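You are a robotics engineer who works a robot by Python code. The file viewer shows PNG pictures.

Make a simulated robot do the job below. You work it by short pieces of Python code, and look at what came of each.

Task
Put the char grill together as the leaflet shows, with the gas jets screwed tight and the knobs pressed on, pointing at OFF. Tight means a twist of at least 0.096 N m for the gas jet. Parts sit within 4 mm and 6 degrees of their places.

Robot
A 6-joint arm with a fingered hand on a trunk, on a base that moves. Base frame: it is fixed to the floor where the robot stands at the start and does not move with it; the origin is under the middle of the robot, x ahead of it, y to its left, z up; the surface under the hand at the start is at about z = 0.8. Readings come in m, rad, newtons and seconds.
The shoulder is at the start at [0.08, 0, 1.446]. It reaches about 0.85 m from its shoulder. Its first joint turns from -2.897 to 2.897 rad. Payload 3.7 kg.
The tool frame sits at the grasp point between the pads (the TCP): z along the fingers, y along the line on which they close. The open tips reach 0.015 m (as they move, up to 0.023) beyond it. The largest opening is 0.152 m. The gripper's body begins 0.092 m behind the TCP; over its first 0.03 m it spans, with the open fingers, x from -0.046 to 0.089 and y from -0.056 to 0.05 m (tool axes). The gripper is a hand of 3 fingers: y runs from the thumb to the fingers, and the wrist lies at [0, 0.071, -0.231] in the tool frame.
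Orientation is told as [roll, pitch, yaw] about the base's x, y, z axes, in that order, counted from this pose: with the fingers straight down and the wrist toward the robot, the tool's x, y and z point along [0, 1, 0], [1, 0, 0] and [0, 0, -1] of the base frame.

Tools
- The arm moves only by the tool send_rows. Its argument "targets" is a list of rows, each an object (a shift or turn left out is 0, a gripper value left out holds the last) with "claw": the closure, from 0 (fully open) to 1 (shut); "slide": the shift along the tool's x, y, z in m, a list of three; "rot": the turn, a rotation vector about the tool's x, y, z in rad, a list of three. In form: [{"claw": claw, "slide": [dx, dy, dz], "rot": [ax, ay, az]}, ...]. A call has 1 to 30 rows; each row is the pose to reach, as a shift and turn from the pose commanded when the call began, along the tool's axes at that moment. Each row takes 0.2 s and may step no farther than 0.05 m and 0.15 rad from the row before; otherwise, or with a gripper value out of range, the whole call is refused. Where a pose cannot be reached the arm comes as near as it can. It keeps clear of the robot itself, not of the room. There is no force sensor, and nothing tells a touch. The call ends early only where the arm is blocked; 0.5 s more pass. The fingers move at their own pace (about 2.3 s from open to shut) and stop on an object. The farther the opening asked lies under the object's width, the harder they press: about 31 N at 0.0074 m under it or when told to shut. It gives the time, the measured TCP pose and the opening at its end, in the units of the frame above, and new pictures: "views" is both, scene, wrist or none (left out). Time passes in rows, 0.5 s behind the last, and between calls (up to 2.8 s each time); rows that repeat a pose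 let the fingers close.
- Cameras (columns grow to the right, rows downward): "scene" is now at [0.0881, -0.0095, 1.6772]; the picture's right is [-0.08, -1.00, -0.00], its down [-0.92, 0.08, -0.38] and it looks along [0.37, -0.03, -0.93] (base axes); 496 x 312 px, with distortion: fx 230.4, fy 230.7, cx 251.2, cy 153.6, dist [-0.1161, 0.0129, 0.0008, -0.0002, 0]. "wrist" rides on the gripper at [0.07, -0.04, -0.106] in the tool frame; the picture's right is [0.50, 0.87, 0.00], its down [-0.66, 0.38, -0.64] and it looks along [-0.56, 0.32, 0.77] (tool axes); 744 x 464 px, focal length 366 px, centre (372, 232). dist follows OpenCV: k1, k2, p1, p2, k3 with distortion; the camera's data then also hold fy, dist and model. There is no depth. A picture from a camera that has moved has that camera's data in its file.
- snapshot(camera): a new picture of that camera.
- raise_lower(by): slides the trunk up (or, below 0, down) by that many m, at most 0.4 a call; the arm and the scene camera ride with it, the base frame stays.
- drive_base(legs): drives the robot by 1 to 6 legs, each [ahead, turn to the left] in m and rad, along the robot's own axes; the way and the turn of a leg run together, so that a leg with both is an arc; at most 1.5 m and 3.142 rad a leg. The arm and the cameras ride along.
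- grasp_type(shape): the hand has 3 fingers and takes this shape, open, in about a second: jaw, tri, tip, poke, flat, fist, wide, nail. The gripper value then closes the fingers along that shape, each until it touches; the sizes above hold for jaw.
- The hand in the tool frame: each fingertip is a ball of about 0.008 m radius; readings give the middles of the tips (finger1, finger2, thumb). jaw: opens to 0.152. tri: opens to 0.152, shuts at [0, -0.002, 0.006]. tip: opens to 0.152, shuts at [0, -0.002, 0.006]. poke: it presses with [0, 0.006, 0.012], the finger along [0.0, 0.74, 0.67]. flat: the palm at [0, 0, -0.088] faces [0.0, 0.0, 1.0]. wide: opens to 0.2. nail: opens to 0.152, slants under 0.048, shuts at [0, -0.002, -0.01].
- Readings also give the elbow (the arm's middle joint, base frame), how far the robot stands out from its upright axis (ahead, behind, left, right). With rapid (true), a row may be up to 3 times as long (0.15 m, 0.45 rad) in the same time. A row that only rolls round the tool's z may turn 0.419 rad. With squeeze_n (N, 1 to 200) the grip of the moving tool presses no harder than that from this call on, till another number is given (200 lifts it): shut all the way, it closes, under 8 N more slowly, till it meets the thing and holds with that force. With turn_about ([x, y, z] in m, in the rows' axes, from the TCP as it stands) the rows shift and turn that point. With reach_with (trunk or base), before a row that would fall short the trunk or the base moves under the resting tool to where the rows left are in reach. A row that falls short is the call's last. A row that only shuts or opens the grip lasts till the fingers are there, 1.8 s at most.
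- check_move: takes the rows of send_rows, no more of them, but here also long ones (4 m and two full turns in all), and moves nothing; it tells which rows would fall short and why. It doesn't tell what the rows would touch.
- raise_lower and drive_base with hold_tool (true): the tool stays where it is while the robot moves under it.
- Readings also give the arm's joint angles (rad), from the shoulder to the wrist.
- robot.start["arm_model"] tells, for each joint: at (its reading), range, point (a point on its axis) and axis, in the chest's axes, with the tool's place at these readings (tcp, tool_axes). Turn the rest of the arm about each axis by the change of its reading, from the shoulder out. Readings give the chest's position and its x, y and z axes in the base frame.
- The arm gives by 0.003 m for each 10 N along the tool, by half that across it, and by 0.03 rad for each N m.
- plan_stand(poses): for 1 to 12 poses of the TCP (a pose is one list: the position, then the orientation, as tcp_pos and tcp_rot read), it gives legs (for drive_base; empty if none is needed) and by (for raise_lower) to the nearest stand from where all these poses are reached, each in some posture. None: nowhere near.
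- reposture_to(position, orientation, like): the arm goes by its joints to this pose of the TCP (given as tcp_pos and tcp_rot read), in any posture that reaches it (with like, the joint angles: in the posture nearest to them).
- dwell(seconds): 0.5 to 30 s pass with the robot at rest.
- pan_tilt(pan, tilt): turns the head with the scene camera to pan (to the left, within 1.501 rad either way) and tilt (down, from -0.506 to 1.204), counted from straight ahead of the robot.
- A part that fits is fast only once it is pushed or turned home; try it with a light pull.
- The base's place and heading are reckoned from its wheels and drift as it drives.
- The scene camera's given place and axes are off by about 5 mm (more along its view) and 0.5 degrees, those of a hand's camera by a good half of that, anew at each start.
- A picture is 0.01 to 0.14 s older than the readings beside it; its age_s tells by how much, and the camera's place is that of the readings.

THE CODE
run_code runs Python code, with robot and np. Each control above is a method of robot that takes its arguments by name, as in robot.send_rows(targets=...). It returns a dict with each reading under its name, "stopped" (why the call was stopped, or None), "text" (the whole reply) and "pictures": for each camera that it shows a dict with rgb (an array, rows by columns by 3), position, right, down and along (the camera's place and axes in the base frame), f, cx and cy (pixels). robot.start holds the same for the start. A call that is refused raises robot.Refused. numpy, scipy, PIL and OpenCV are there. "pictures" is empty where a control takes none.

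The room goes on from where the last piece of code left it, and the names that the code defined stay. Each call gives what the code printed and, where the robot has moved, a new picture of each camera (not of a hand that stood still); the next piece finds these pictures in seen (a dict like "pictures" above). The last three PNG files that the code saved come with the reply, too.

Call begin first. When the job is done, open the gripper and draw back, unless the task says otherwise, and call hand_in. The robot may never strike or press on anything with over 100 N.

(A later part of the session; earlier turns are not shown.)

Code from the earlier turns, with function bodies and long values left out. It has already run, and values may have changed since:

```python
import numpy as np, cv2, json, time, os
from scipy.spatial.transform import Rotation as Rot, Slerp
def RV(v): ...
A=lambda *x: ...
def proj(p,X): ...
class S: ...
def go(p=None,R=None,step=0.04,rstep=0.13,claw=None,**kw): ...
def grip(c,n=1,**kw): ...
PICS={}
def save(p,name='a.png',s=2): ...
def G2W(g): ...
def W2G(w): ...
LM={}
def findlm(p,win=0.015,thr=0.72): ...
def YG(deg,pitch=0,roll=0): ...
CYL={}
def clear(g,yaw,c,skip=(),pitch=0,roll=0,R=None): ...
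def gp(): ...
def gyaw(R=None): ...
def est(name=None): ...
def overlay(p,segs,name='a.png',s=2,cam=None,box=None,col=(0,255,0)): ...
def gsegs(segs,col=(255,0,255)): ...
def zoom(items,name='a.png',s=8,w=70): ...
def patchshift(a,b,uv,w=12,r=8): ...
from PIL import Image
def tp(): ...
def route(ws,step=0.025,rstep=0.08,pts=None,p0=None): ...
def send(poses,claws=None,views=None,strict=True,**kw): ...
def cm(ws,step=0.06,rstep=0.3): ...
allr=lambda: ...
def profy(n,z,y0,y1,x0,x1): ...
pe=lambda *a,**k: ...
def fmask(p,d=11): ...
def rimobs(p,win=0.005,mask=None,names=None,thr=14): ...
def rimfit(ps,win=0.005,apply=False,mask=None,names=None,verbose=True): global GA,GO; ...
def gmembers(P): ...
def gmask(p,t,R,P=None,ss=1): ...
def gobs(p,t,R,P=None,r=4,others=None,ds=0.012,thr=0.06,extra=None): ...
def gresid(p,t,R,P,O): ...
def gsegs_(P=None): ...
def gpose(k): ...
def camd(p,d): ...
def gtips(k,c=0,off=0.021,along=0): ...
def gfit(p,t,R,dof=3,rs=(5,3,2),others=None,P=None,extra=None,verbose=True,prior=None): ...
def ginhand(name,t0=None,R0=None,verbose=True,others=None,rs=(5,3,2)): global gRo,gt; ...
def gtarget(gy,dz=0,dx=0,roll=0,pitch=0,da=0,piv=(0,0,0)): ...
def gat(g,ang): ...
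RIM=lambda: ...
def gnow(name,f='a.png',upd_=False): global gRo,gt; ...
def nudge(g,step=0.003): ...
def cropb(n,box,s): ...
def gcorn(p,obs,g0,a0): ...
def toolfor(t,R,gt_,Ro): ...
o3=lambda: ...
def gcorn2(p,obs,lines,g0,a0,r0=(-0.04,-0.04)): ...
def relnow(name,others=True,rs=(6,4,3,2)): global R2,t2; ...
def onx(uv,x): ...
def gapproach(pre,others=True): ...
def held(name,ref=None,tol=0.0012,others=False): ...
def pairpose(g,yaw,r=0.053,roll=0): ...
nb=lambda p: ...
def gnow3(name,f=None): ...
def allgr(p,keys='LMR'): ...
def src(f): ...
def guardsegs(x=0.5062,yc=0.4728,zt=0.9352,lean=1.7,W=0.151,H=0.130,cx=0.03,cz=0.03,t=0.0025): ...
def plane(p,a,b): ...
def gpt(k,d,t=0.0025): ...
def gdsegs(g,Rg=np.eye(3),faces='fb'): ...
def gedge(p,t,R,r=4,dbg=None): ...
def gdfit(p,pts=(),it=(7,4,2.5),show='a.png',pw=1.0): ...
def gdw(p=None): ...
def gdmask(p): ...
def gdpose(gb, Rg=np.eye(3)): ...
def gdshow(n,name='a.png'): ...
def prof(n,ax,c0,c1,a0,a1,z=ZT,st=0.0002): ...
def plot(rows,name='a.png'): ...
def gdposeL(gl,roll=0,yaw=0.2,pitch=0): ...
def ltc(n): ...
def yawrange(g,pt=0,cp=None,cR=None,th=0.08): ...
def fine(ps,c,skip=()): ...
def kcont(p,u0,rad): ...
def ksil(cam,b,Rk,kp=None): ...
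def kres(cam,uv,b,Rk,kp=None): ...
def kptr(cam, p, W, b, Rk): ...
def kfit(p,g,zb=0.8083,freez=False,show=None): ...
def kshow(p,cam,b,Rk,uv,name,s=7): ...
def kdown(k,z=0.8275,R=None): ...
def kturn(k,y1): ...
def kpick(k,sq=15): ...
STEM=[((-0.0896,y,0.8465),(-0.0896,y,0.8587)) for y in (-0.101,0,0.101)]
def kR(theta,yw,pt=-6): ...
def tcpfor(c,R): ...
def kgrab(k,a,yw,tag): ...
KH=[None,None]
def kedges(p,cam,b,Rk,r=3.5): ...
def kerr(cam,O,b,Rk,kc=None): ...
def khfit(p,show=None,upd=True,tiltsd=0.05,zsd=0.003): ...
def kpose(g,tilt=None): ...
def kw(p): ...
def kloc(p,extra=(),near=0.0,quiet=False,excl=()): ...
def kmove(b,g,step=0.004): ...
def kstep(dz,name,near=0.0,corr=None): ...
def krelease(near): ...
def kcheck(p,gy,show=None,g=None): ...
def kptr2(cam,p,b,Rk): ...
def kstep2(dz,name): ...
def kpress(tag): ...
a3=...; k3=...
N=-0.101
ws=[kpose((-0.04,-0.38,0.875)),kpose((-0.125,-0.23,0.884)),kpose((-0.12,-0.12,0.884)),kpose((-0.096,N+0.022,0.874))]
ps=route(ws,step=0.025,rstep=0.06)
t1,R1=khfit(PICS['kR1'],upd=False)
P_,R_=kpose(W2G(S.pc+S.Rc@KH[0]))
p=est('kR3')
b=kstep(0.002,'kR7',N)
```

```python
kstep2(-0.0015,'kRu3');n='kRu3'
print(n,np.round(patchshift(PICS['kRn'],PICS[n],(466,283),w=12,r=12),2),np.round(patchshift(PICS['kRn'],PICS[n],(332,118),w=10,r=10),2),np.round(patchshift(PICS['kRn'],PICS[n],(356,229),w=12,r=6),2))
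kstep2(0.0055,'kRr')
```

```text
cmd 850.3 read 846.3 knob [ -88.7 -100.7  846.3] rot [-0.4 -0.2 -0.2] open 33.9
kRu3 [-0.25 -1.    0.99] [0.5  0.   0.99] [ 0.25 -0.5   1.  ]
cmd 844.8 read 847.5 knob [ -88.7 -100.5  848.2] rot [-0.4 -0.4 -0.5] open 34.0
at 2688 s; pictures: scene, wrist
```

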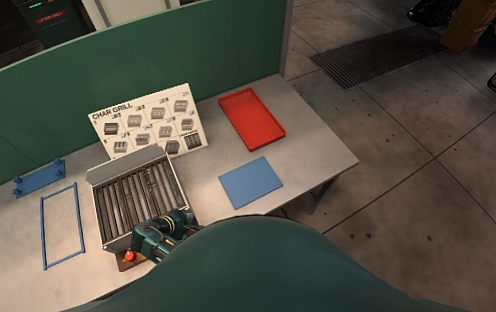

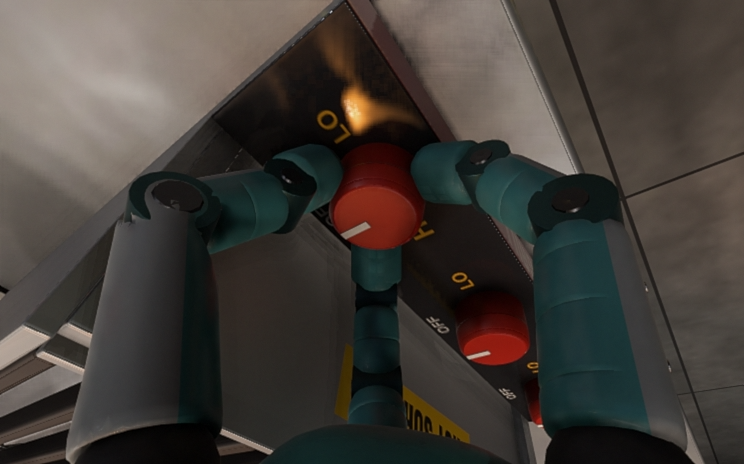

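```python
go(S.pc+A(0,0,0.002),S.Rc,step=0.002)
krelease(N);p=est('kR20');kcheck(p,-0.1005)
CYL['k3']=([-0.0896,-0.101],0.0178,0.8705)
ws=[(G2W((-0.125,-0.10,0.915)),S.Rc),(G2W((-0.135,-0.075,0.955)),YG(135,-8))]
ps=route(ws,step=0.02,rstep=0.08);f_=fine(ps,0.72);print(f_,cm(ws)[:100])
if ps and f_[0]>5:
    send(ps);grip(0.55,squeeze_n=200);p=est('fin1');save(p,'a.png',2)
    for y in (-0.101,0,0.101):
        try: kcheck(p,y)
        except Exception as e: print(y,e)
```

```text
([[24.3, 14.3, 5.0], [-23.1, 12.5, 6.0], [-0.7, -28.6, 5.3]], 41.4)
knob at [ -88.6 -100.3  848. ] ptr [-0.2 -1.   8.3] mad 0.34 121
ok True n 8 marg 0.18 env (0.011, 'grill') leaf None
(np.float64(16.2), 'k3') every row is in reach
fingertips at the last pose, as now bent (base frame): [[0.234, -0.236, 0.945]
knob at [ -88.6 -100.1  846.7] ptr [-0.1 -0.5  8.5] mad 0.37 119
knob at [-89.5  -0.2 848.7] ptr [ 1.4 -1.7  8.4] mad 0.34 105
knob at [-88.3 106.  844.3] ptr [ 63.8 -24.4  11.3] mad 0.31 41
at 2694 s; pictures: scene, wrist, a.png
```

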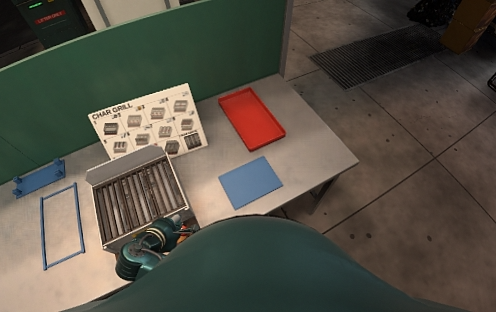

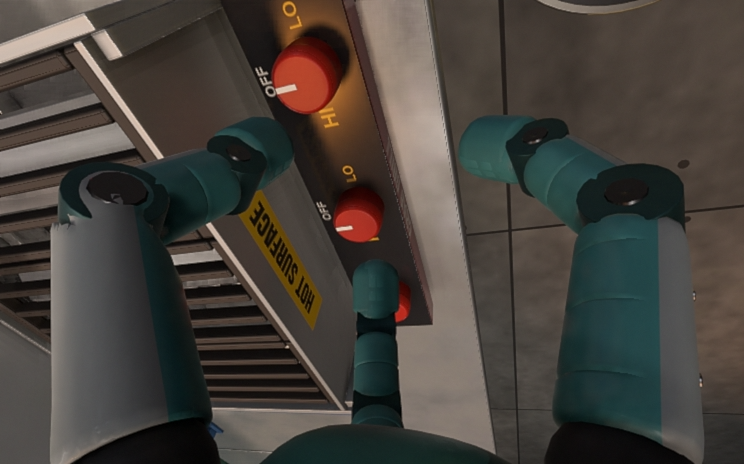

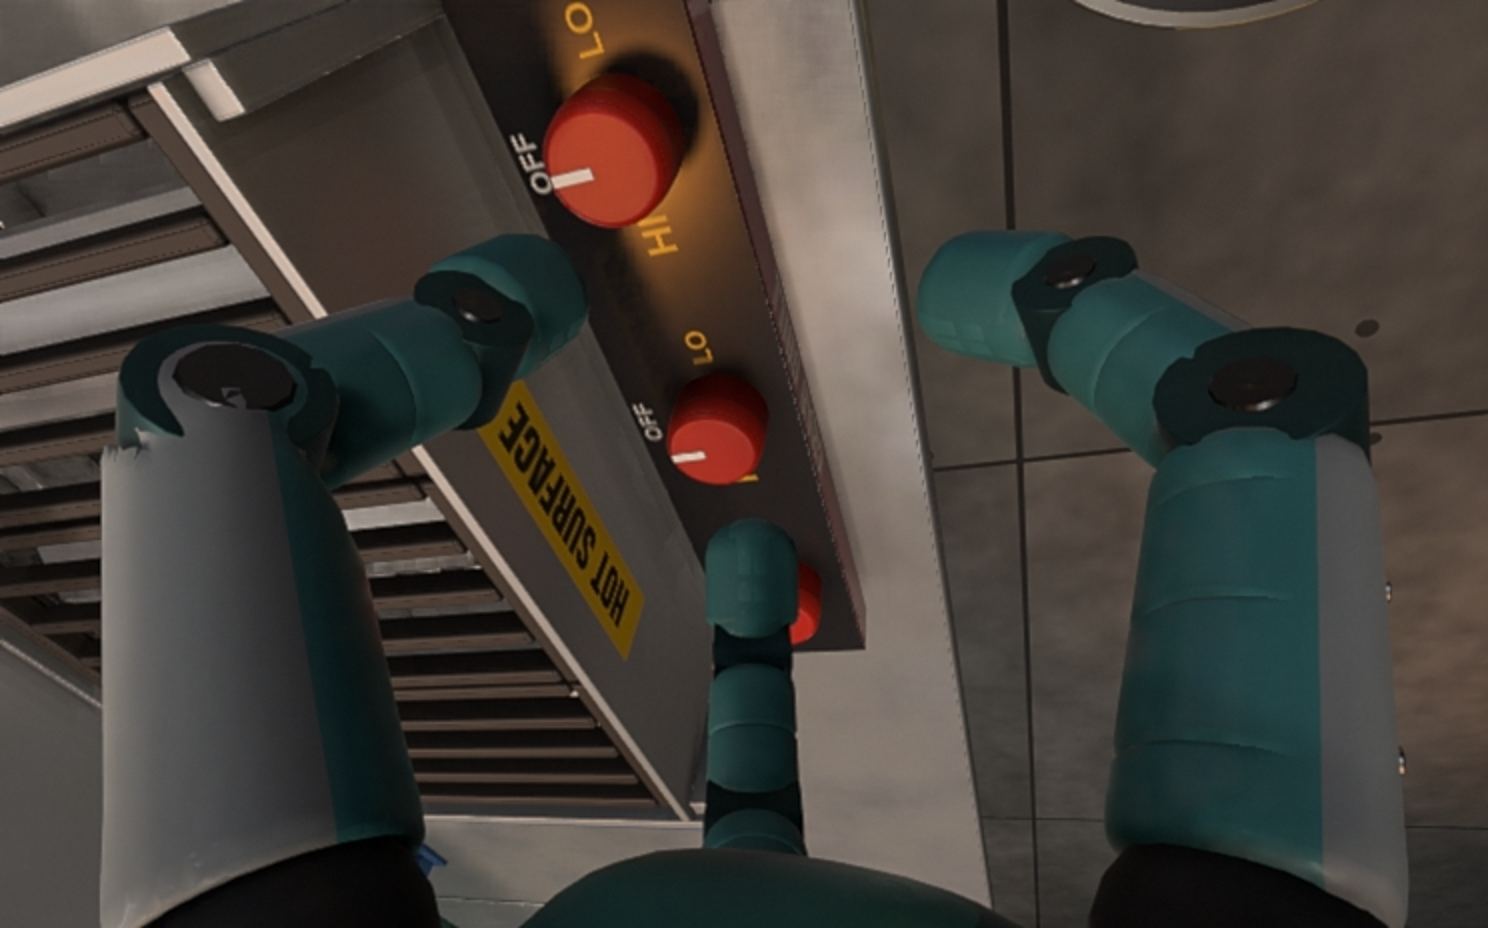

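```python
ws=[(G2W((-0.13,-0.06,1.0)),YG(145,-10)),(G2W((-0.06,-0.07,1.07)),YG(155,-12))]
ps=route(ws,step=0.03,rstep=0.08);print(cm(ws)[:100])
if ps:
    f_=fine(ps,0.2);print(f_);send(ps);grip(0.0);p=est('fin2');save(p,'a.png',2)
    print(gp(),tp())
    for y in (-0.101,0,0.101):
        try: kcheck(p,y)
        except Exception as e: print(y,e)
```

```text
ok True n 7 marg 0.27 env (0.048, 'grill') leaf None
every row is in reach
fingertips at the last pose, as now bent (base frame): [[0.305, -0.23, 1.057],
(np.float64(43.3), 'panel')
[ -62.1  -68.1 1070. ] ([[72.6, 41.7, 6.1], [-73.1, 42.0, 5.8], [-1.3, -84.9, 6.5]], 150.5)
knob at [ -88.3 -100.1  849. ] ptr [-0.2  1.2  8.4] mad 0.16 63
knob at [-88.4   2.4 846.4] ptr [1.  0.4 8.4] mad 0.24 96
knob at [-88.2 103.6 847.1] ptr [ 0.3 -1.   8.3] mad 0.16 99
at 2698 s; pictures: scene, wrist, a.png
```

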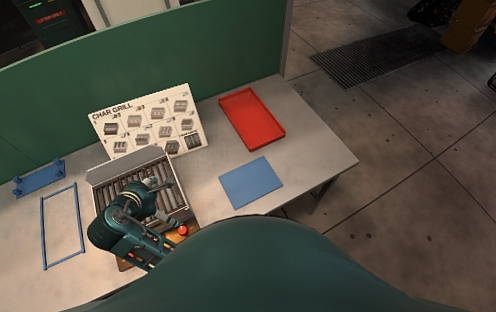

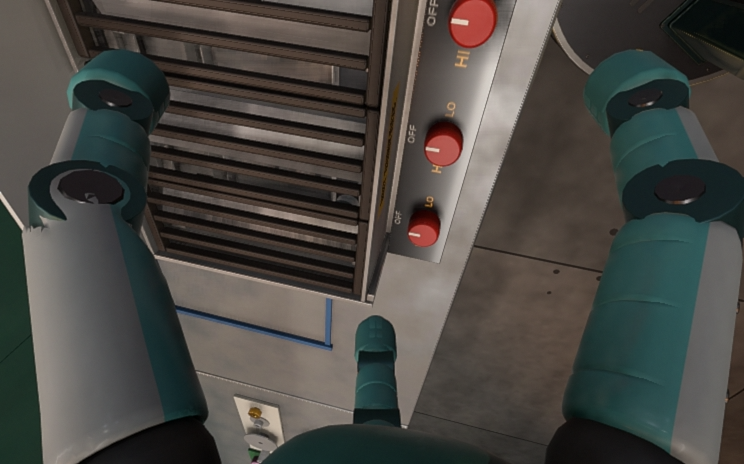

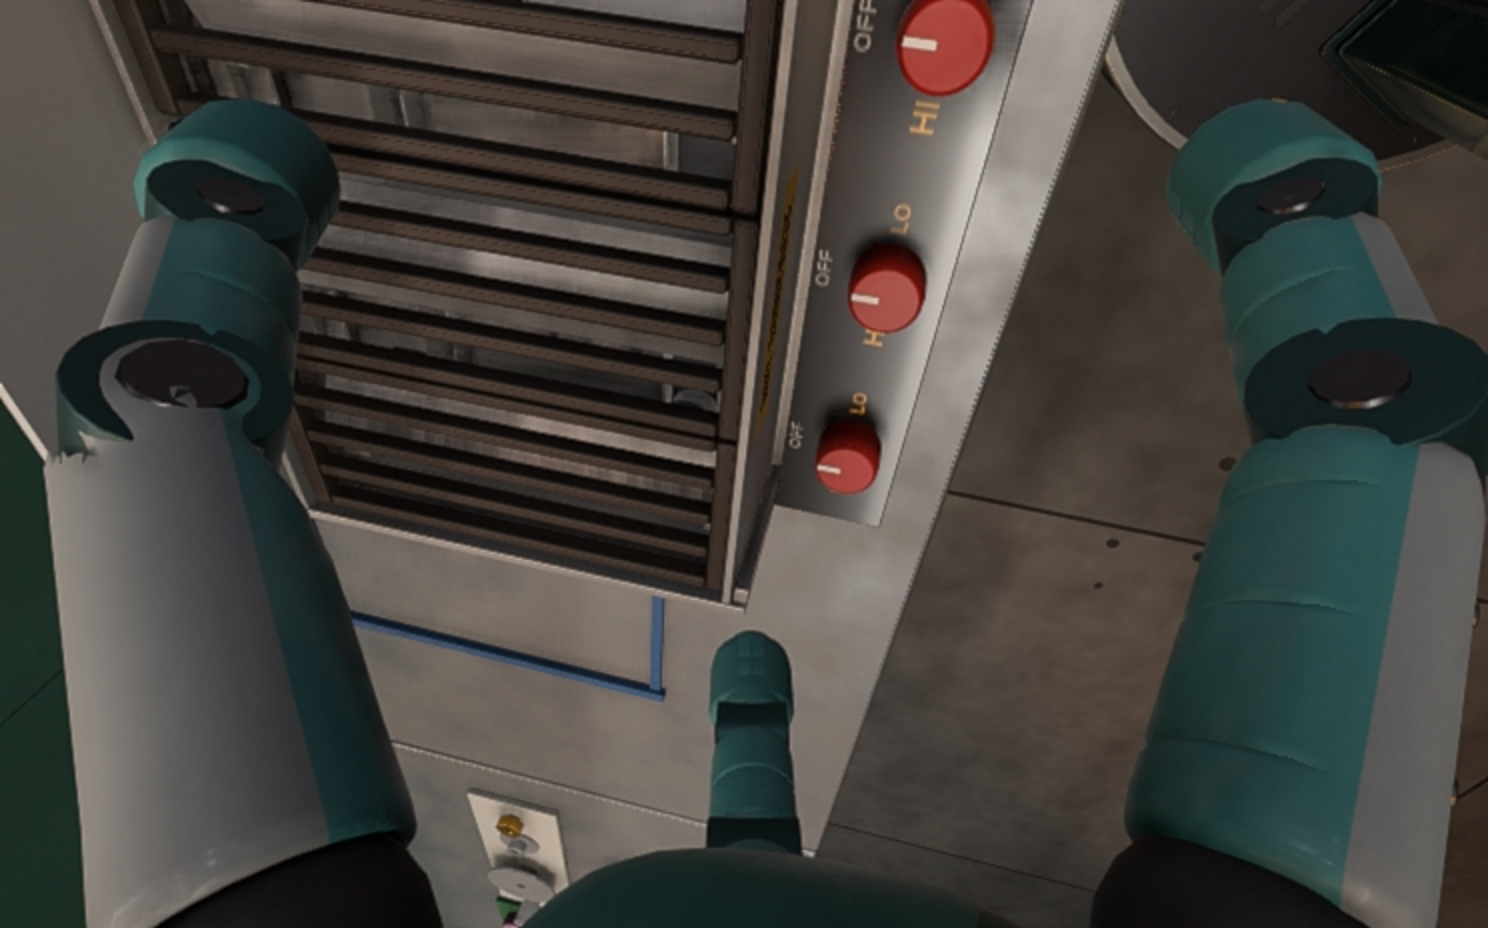

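```python
ws=[(G2W((-0.05,-0.17,1.07)),YG(125,-22)),(G2W((0.0,-0.17,1.06)),YG(108,-28))]
ps=route(ws,step=0.03,rstep=0.08);print(cm(ws)[:100])
if ps:
    f_=fine(ps,0.0);print(f_)
    if f_[0]>25:
        send(ps);p=est('fin3');overlay(p,gsegs(gdsegs((0.2045,0,1.025),faces='f')),'a.png',2)
s0=robot.start['pictures']['scene']['rgb'];Image.fromarray(s0).resize((1488,936),Image.BICUBIC).save('b.png')
```

```text
ok True n 11 marg 0.28 env (0.072, 'grill') leaf None
every row is in reach
fingertips at the last pose, as now bent (base frame): [[0.342, -0.28, 1.016],
(np.float64(73.6), 'wallR')
at 2701 s; pictures: scene, wrist, a.png, b.png
```

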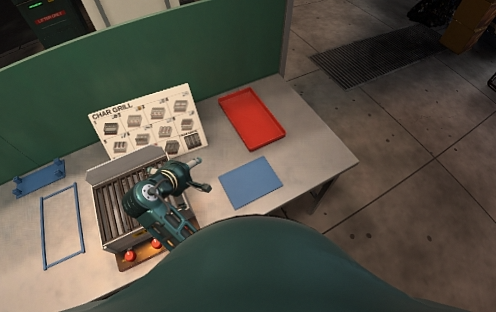

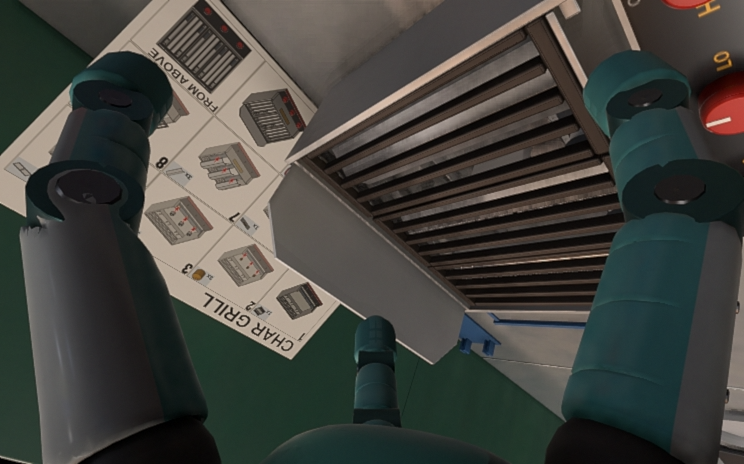

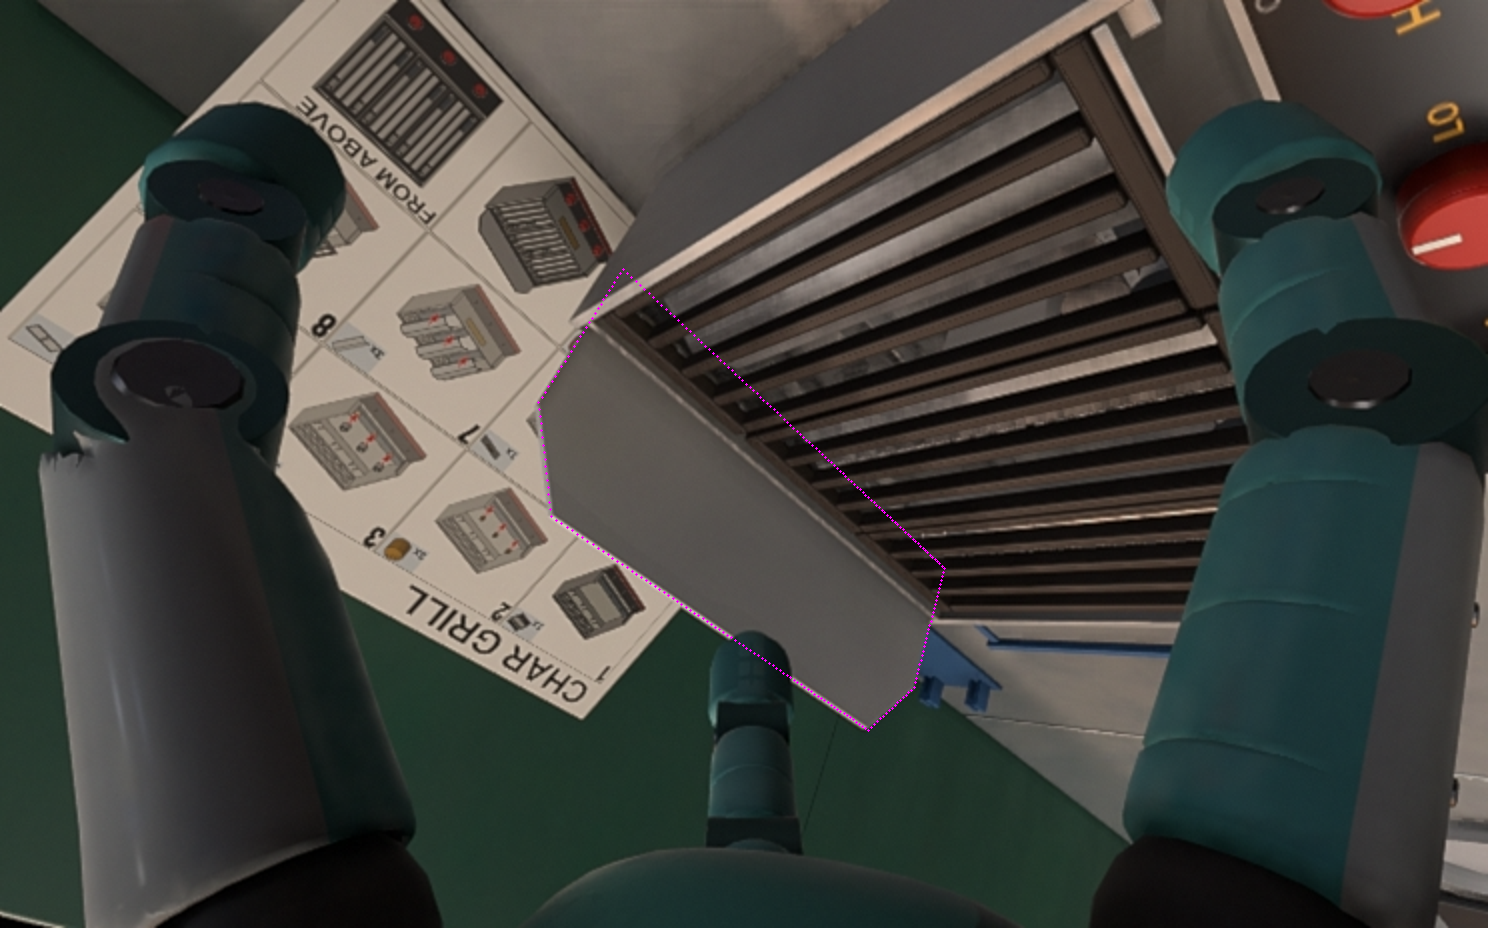

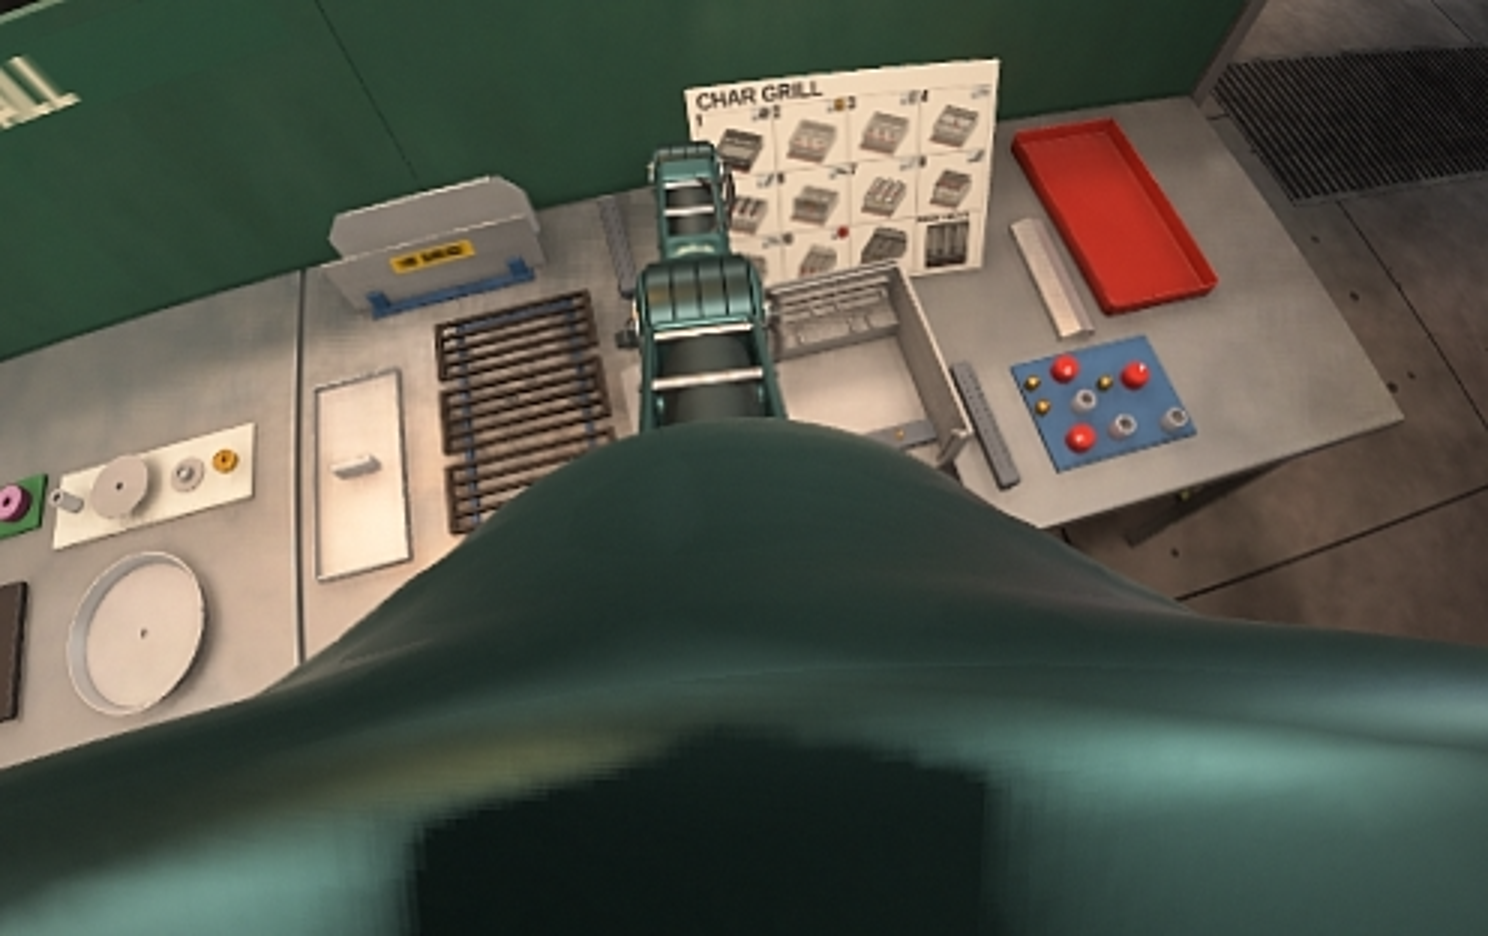

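```python
p=PICS['fin3'];Image.fromarray(p['rgb']).crop((150,0,320,160)).resize((1190,1120),Image.BICUBIC).rotate(135,Image.BICUBIC,expand=True).save('a.png')
ws=[(G2W((-0.06,-0.26,1.08)),YG(115,-15)),(G2W((-0.14,-0.40,1.08)),YG(110,-5))]
ps=route(ws,step=0.04,rstep=0.1);print(cm(ws)[:100])
if ps: send(ps)
r=robot.pan_tilt(pan=0.75,tilt=1.0);q=r['pictures']['scene'];save(q,'b.png',3);print(gp(),tp())
```

```text
ok True n 8 marg 0.17 env (0.094, 'grill') leaf None
every row is in reach
fingertips at the last pose, as now bent (base frame): [[0.253, -0.544, 1.067]
[-139.3 -401.4 1080. ] ([[72.6, 41.7, 6.1], [-73.1, 42.0, 5.8], [-0.3, -83.4, 6.0]], 150.2)
at 2705 s; pictures: scene, wrist, a.png, b.png
```

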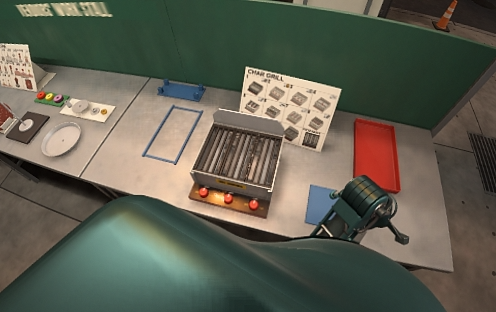

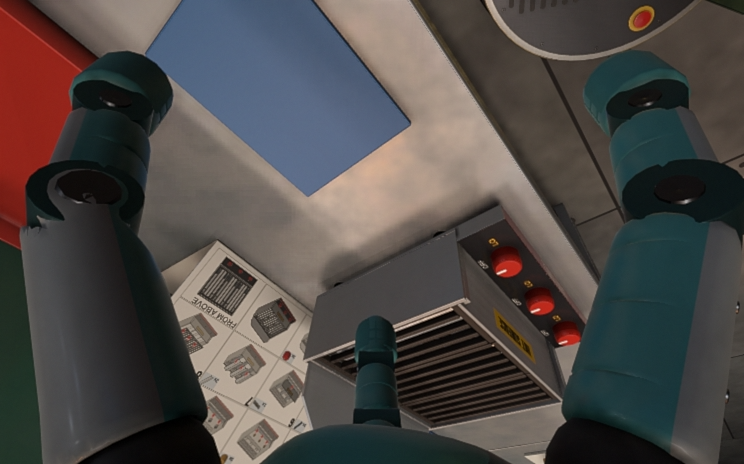

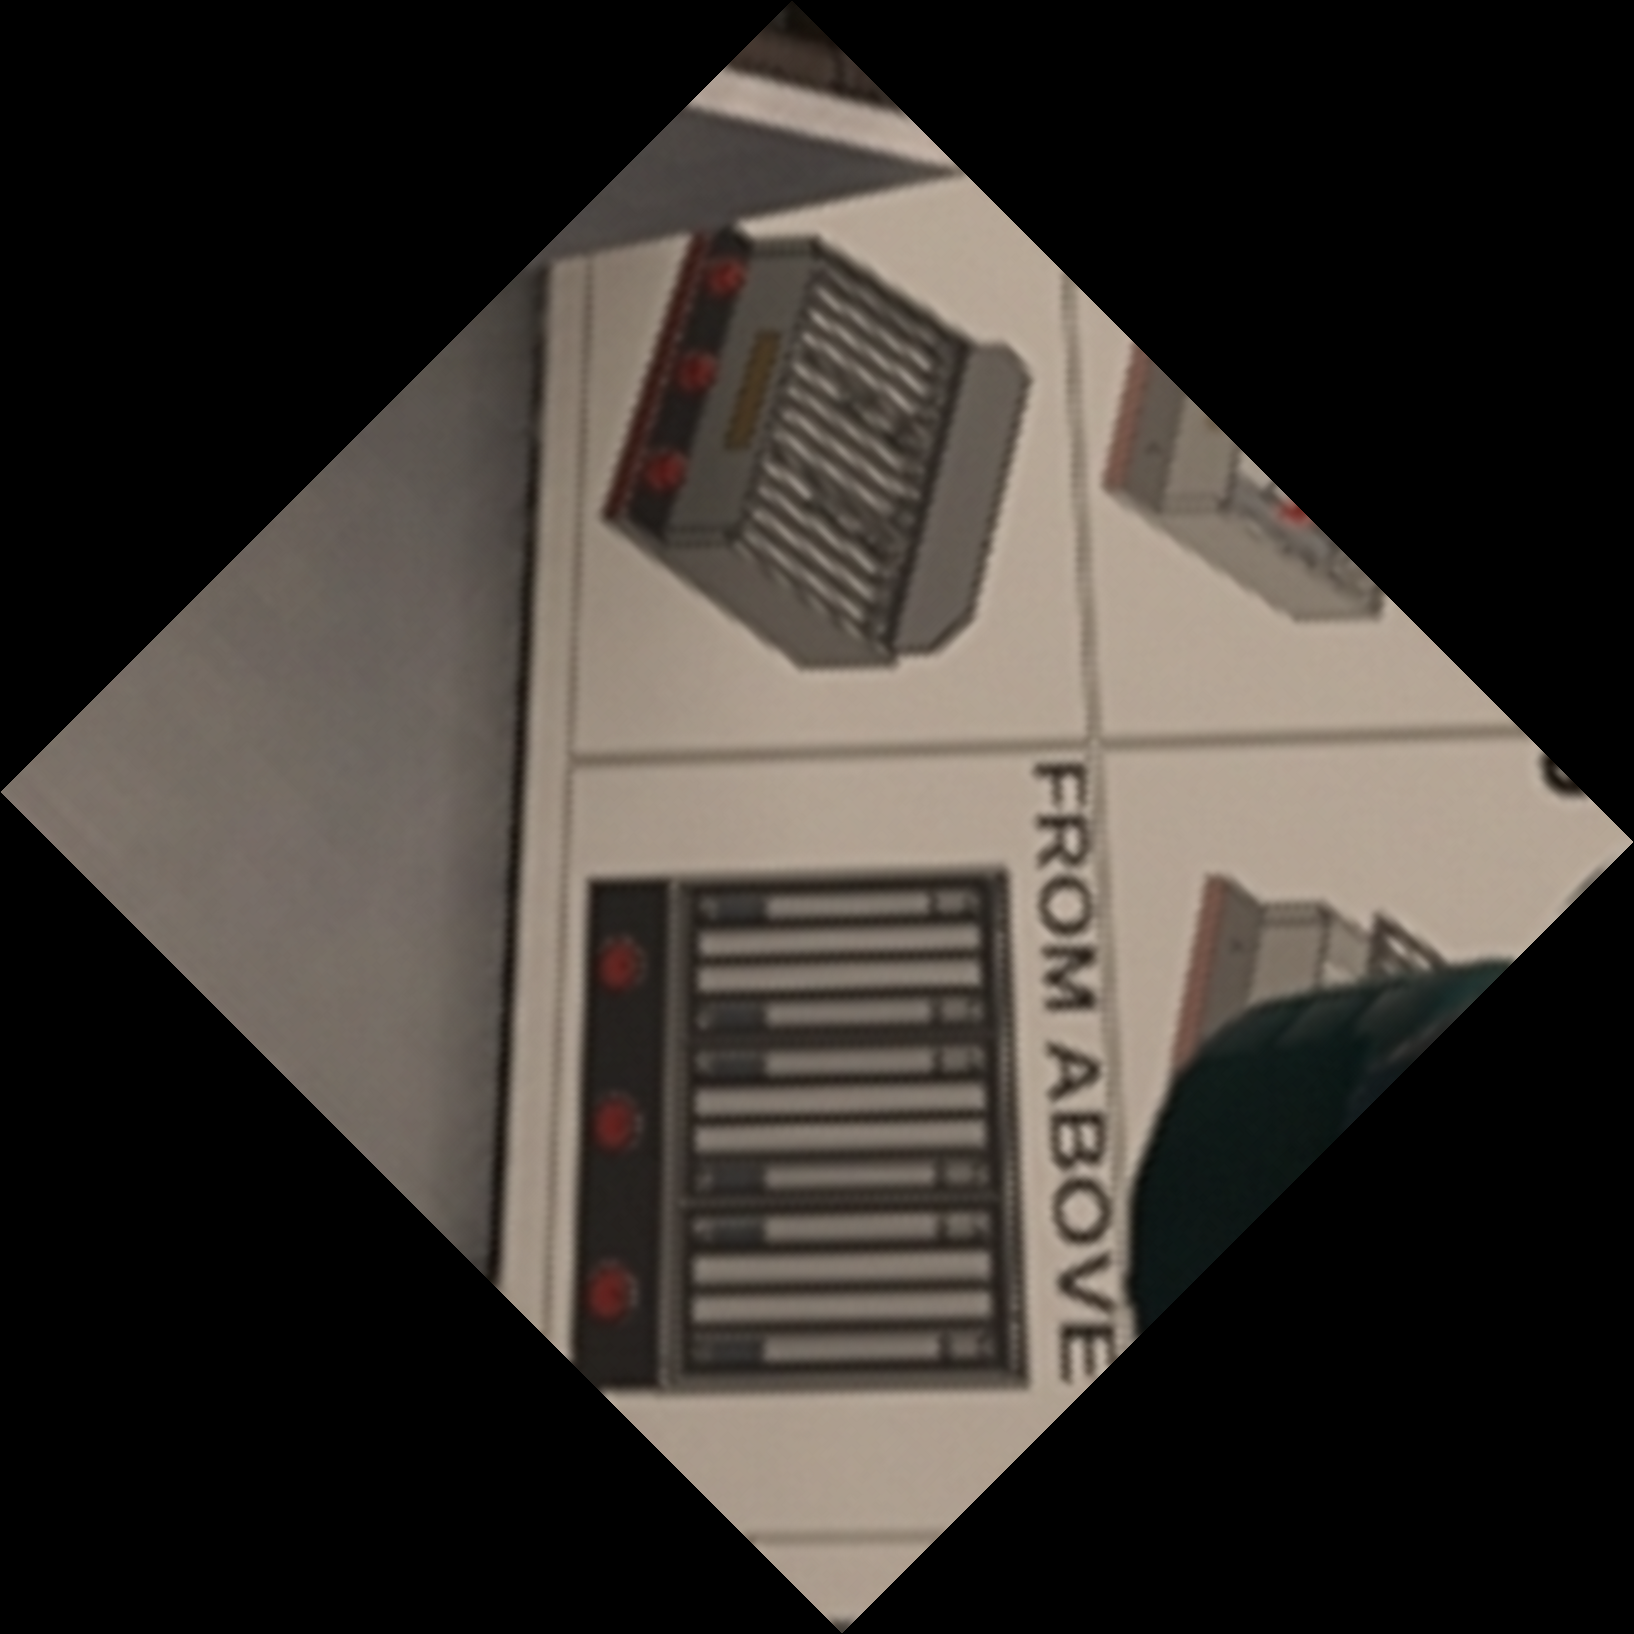

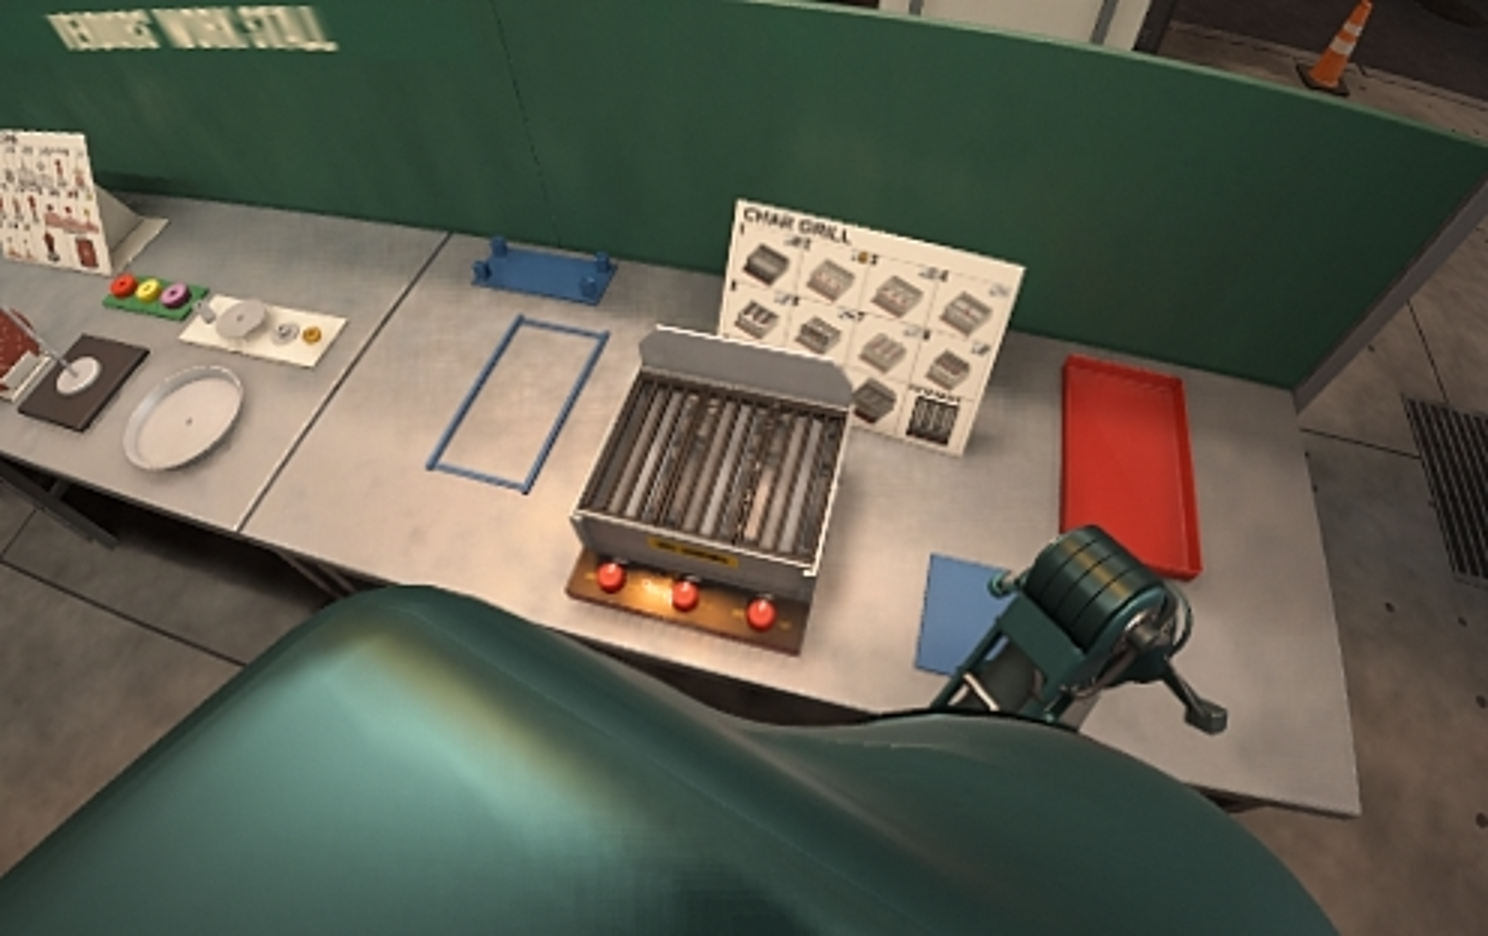

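Request:
hand_in()

```text
Handed in.
```

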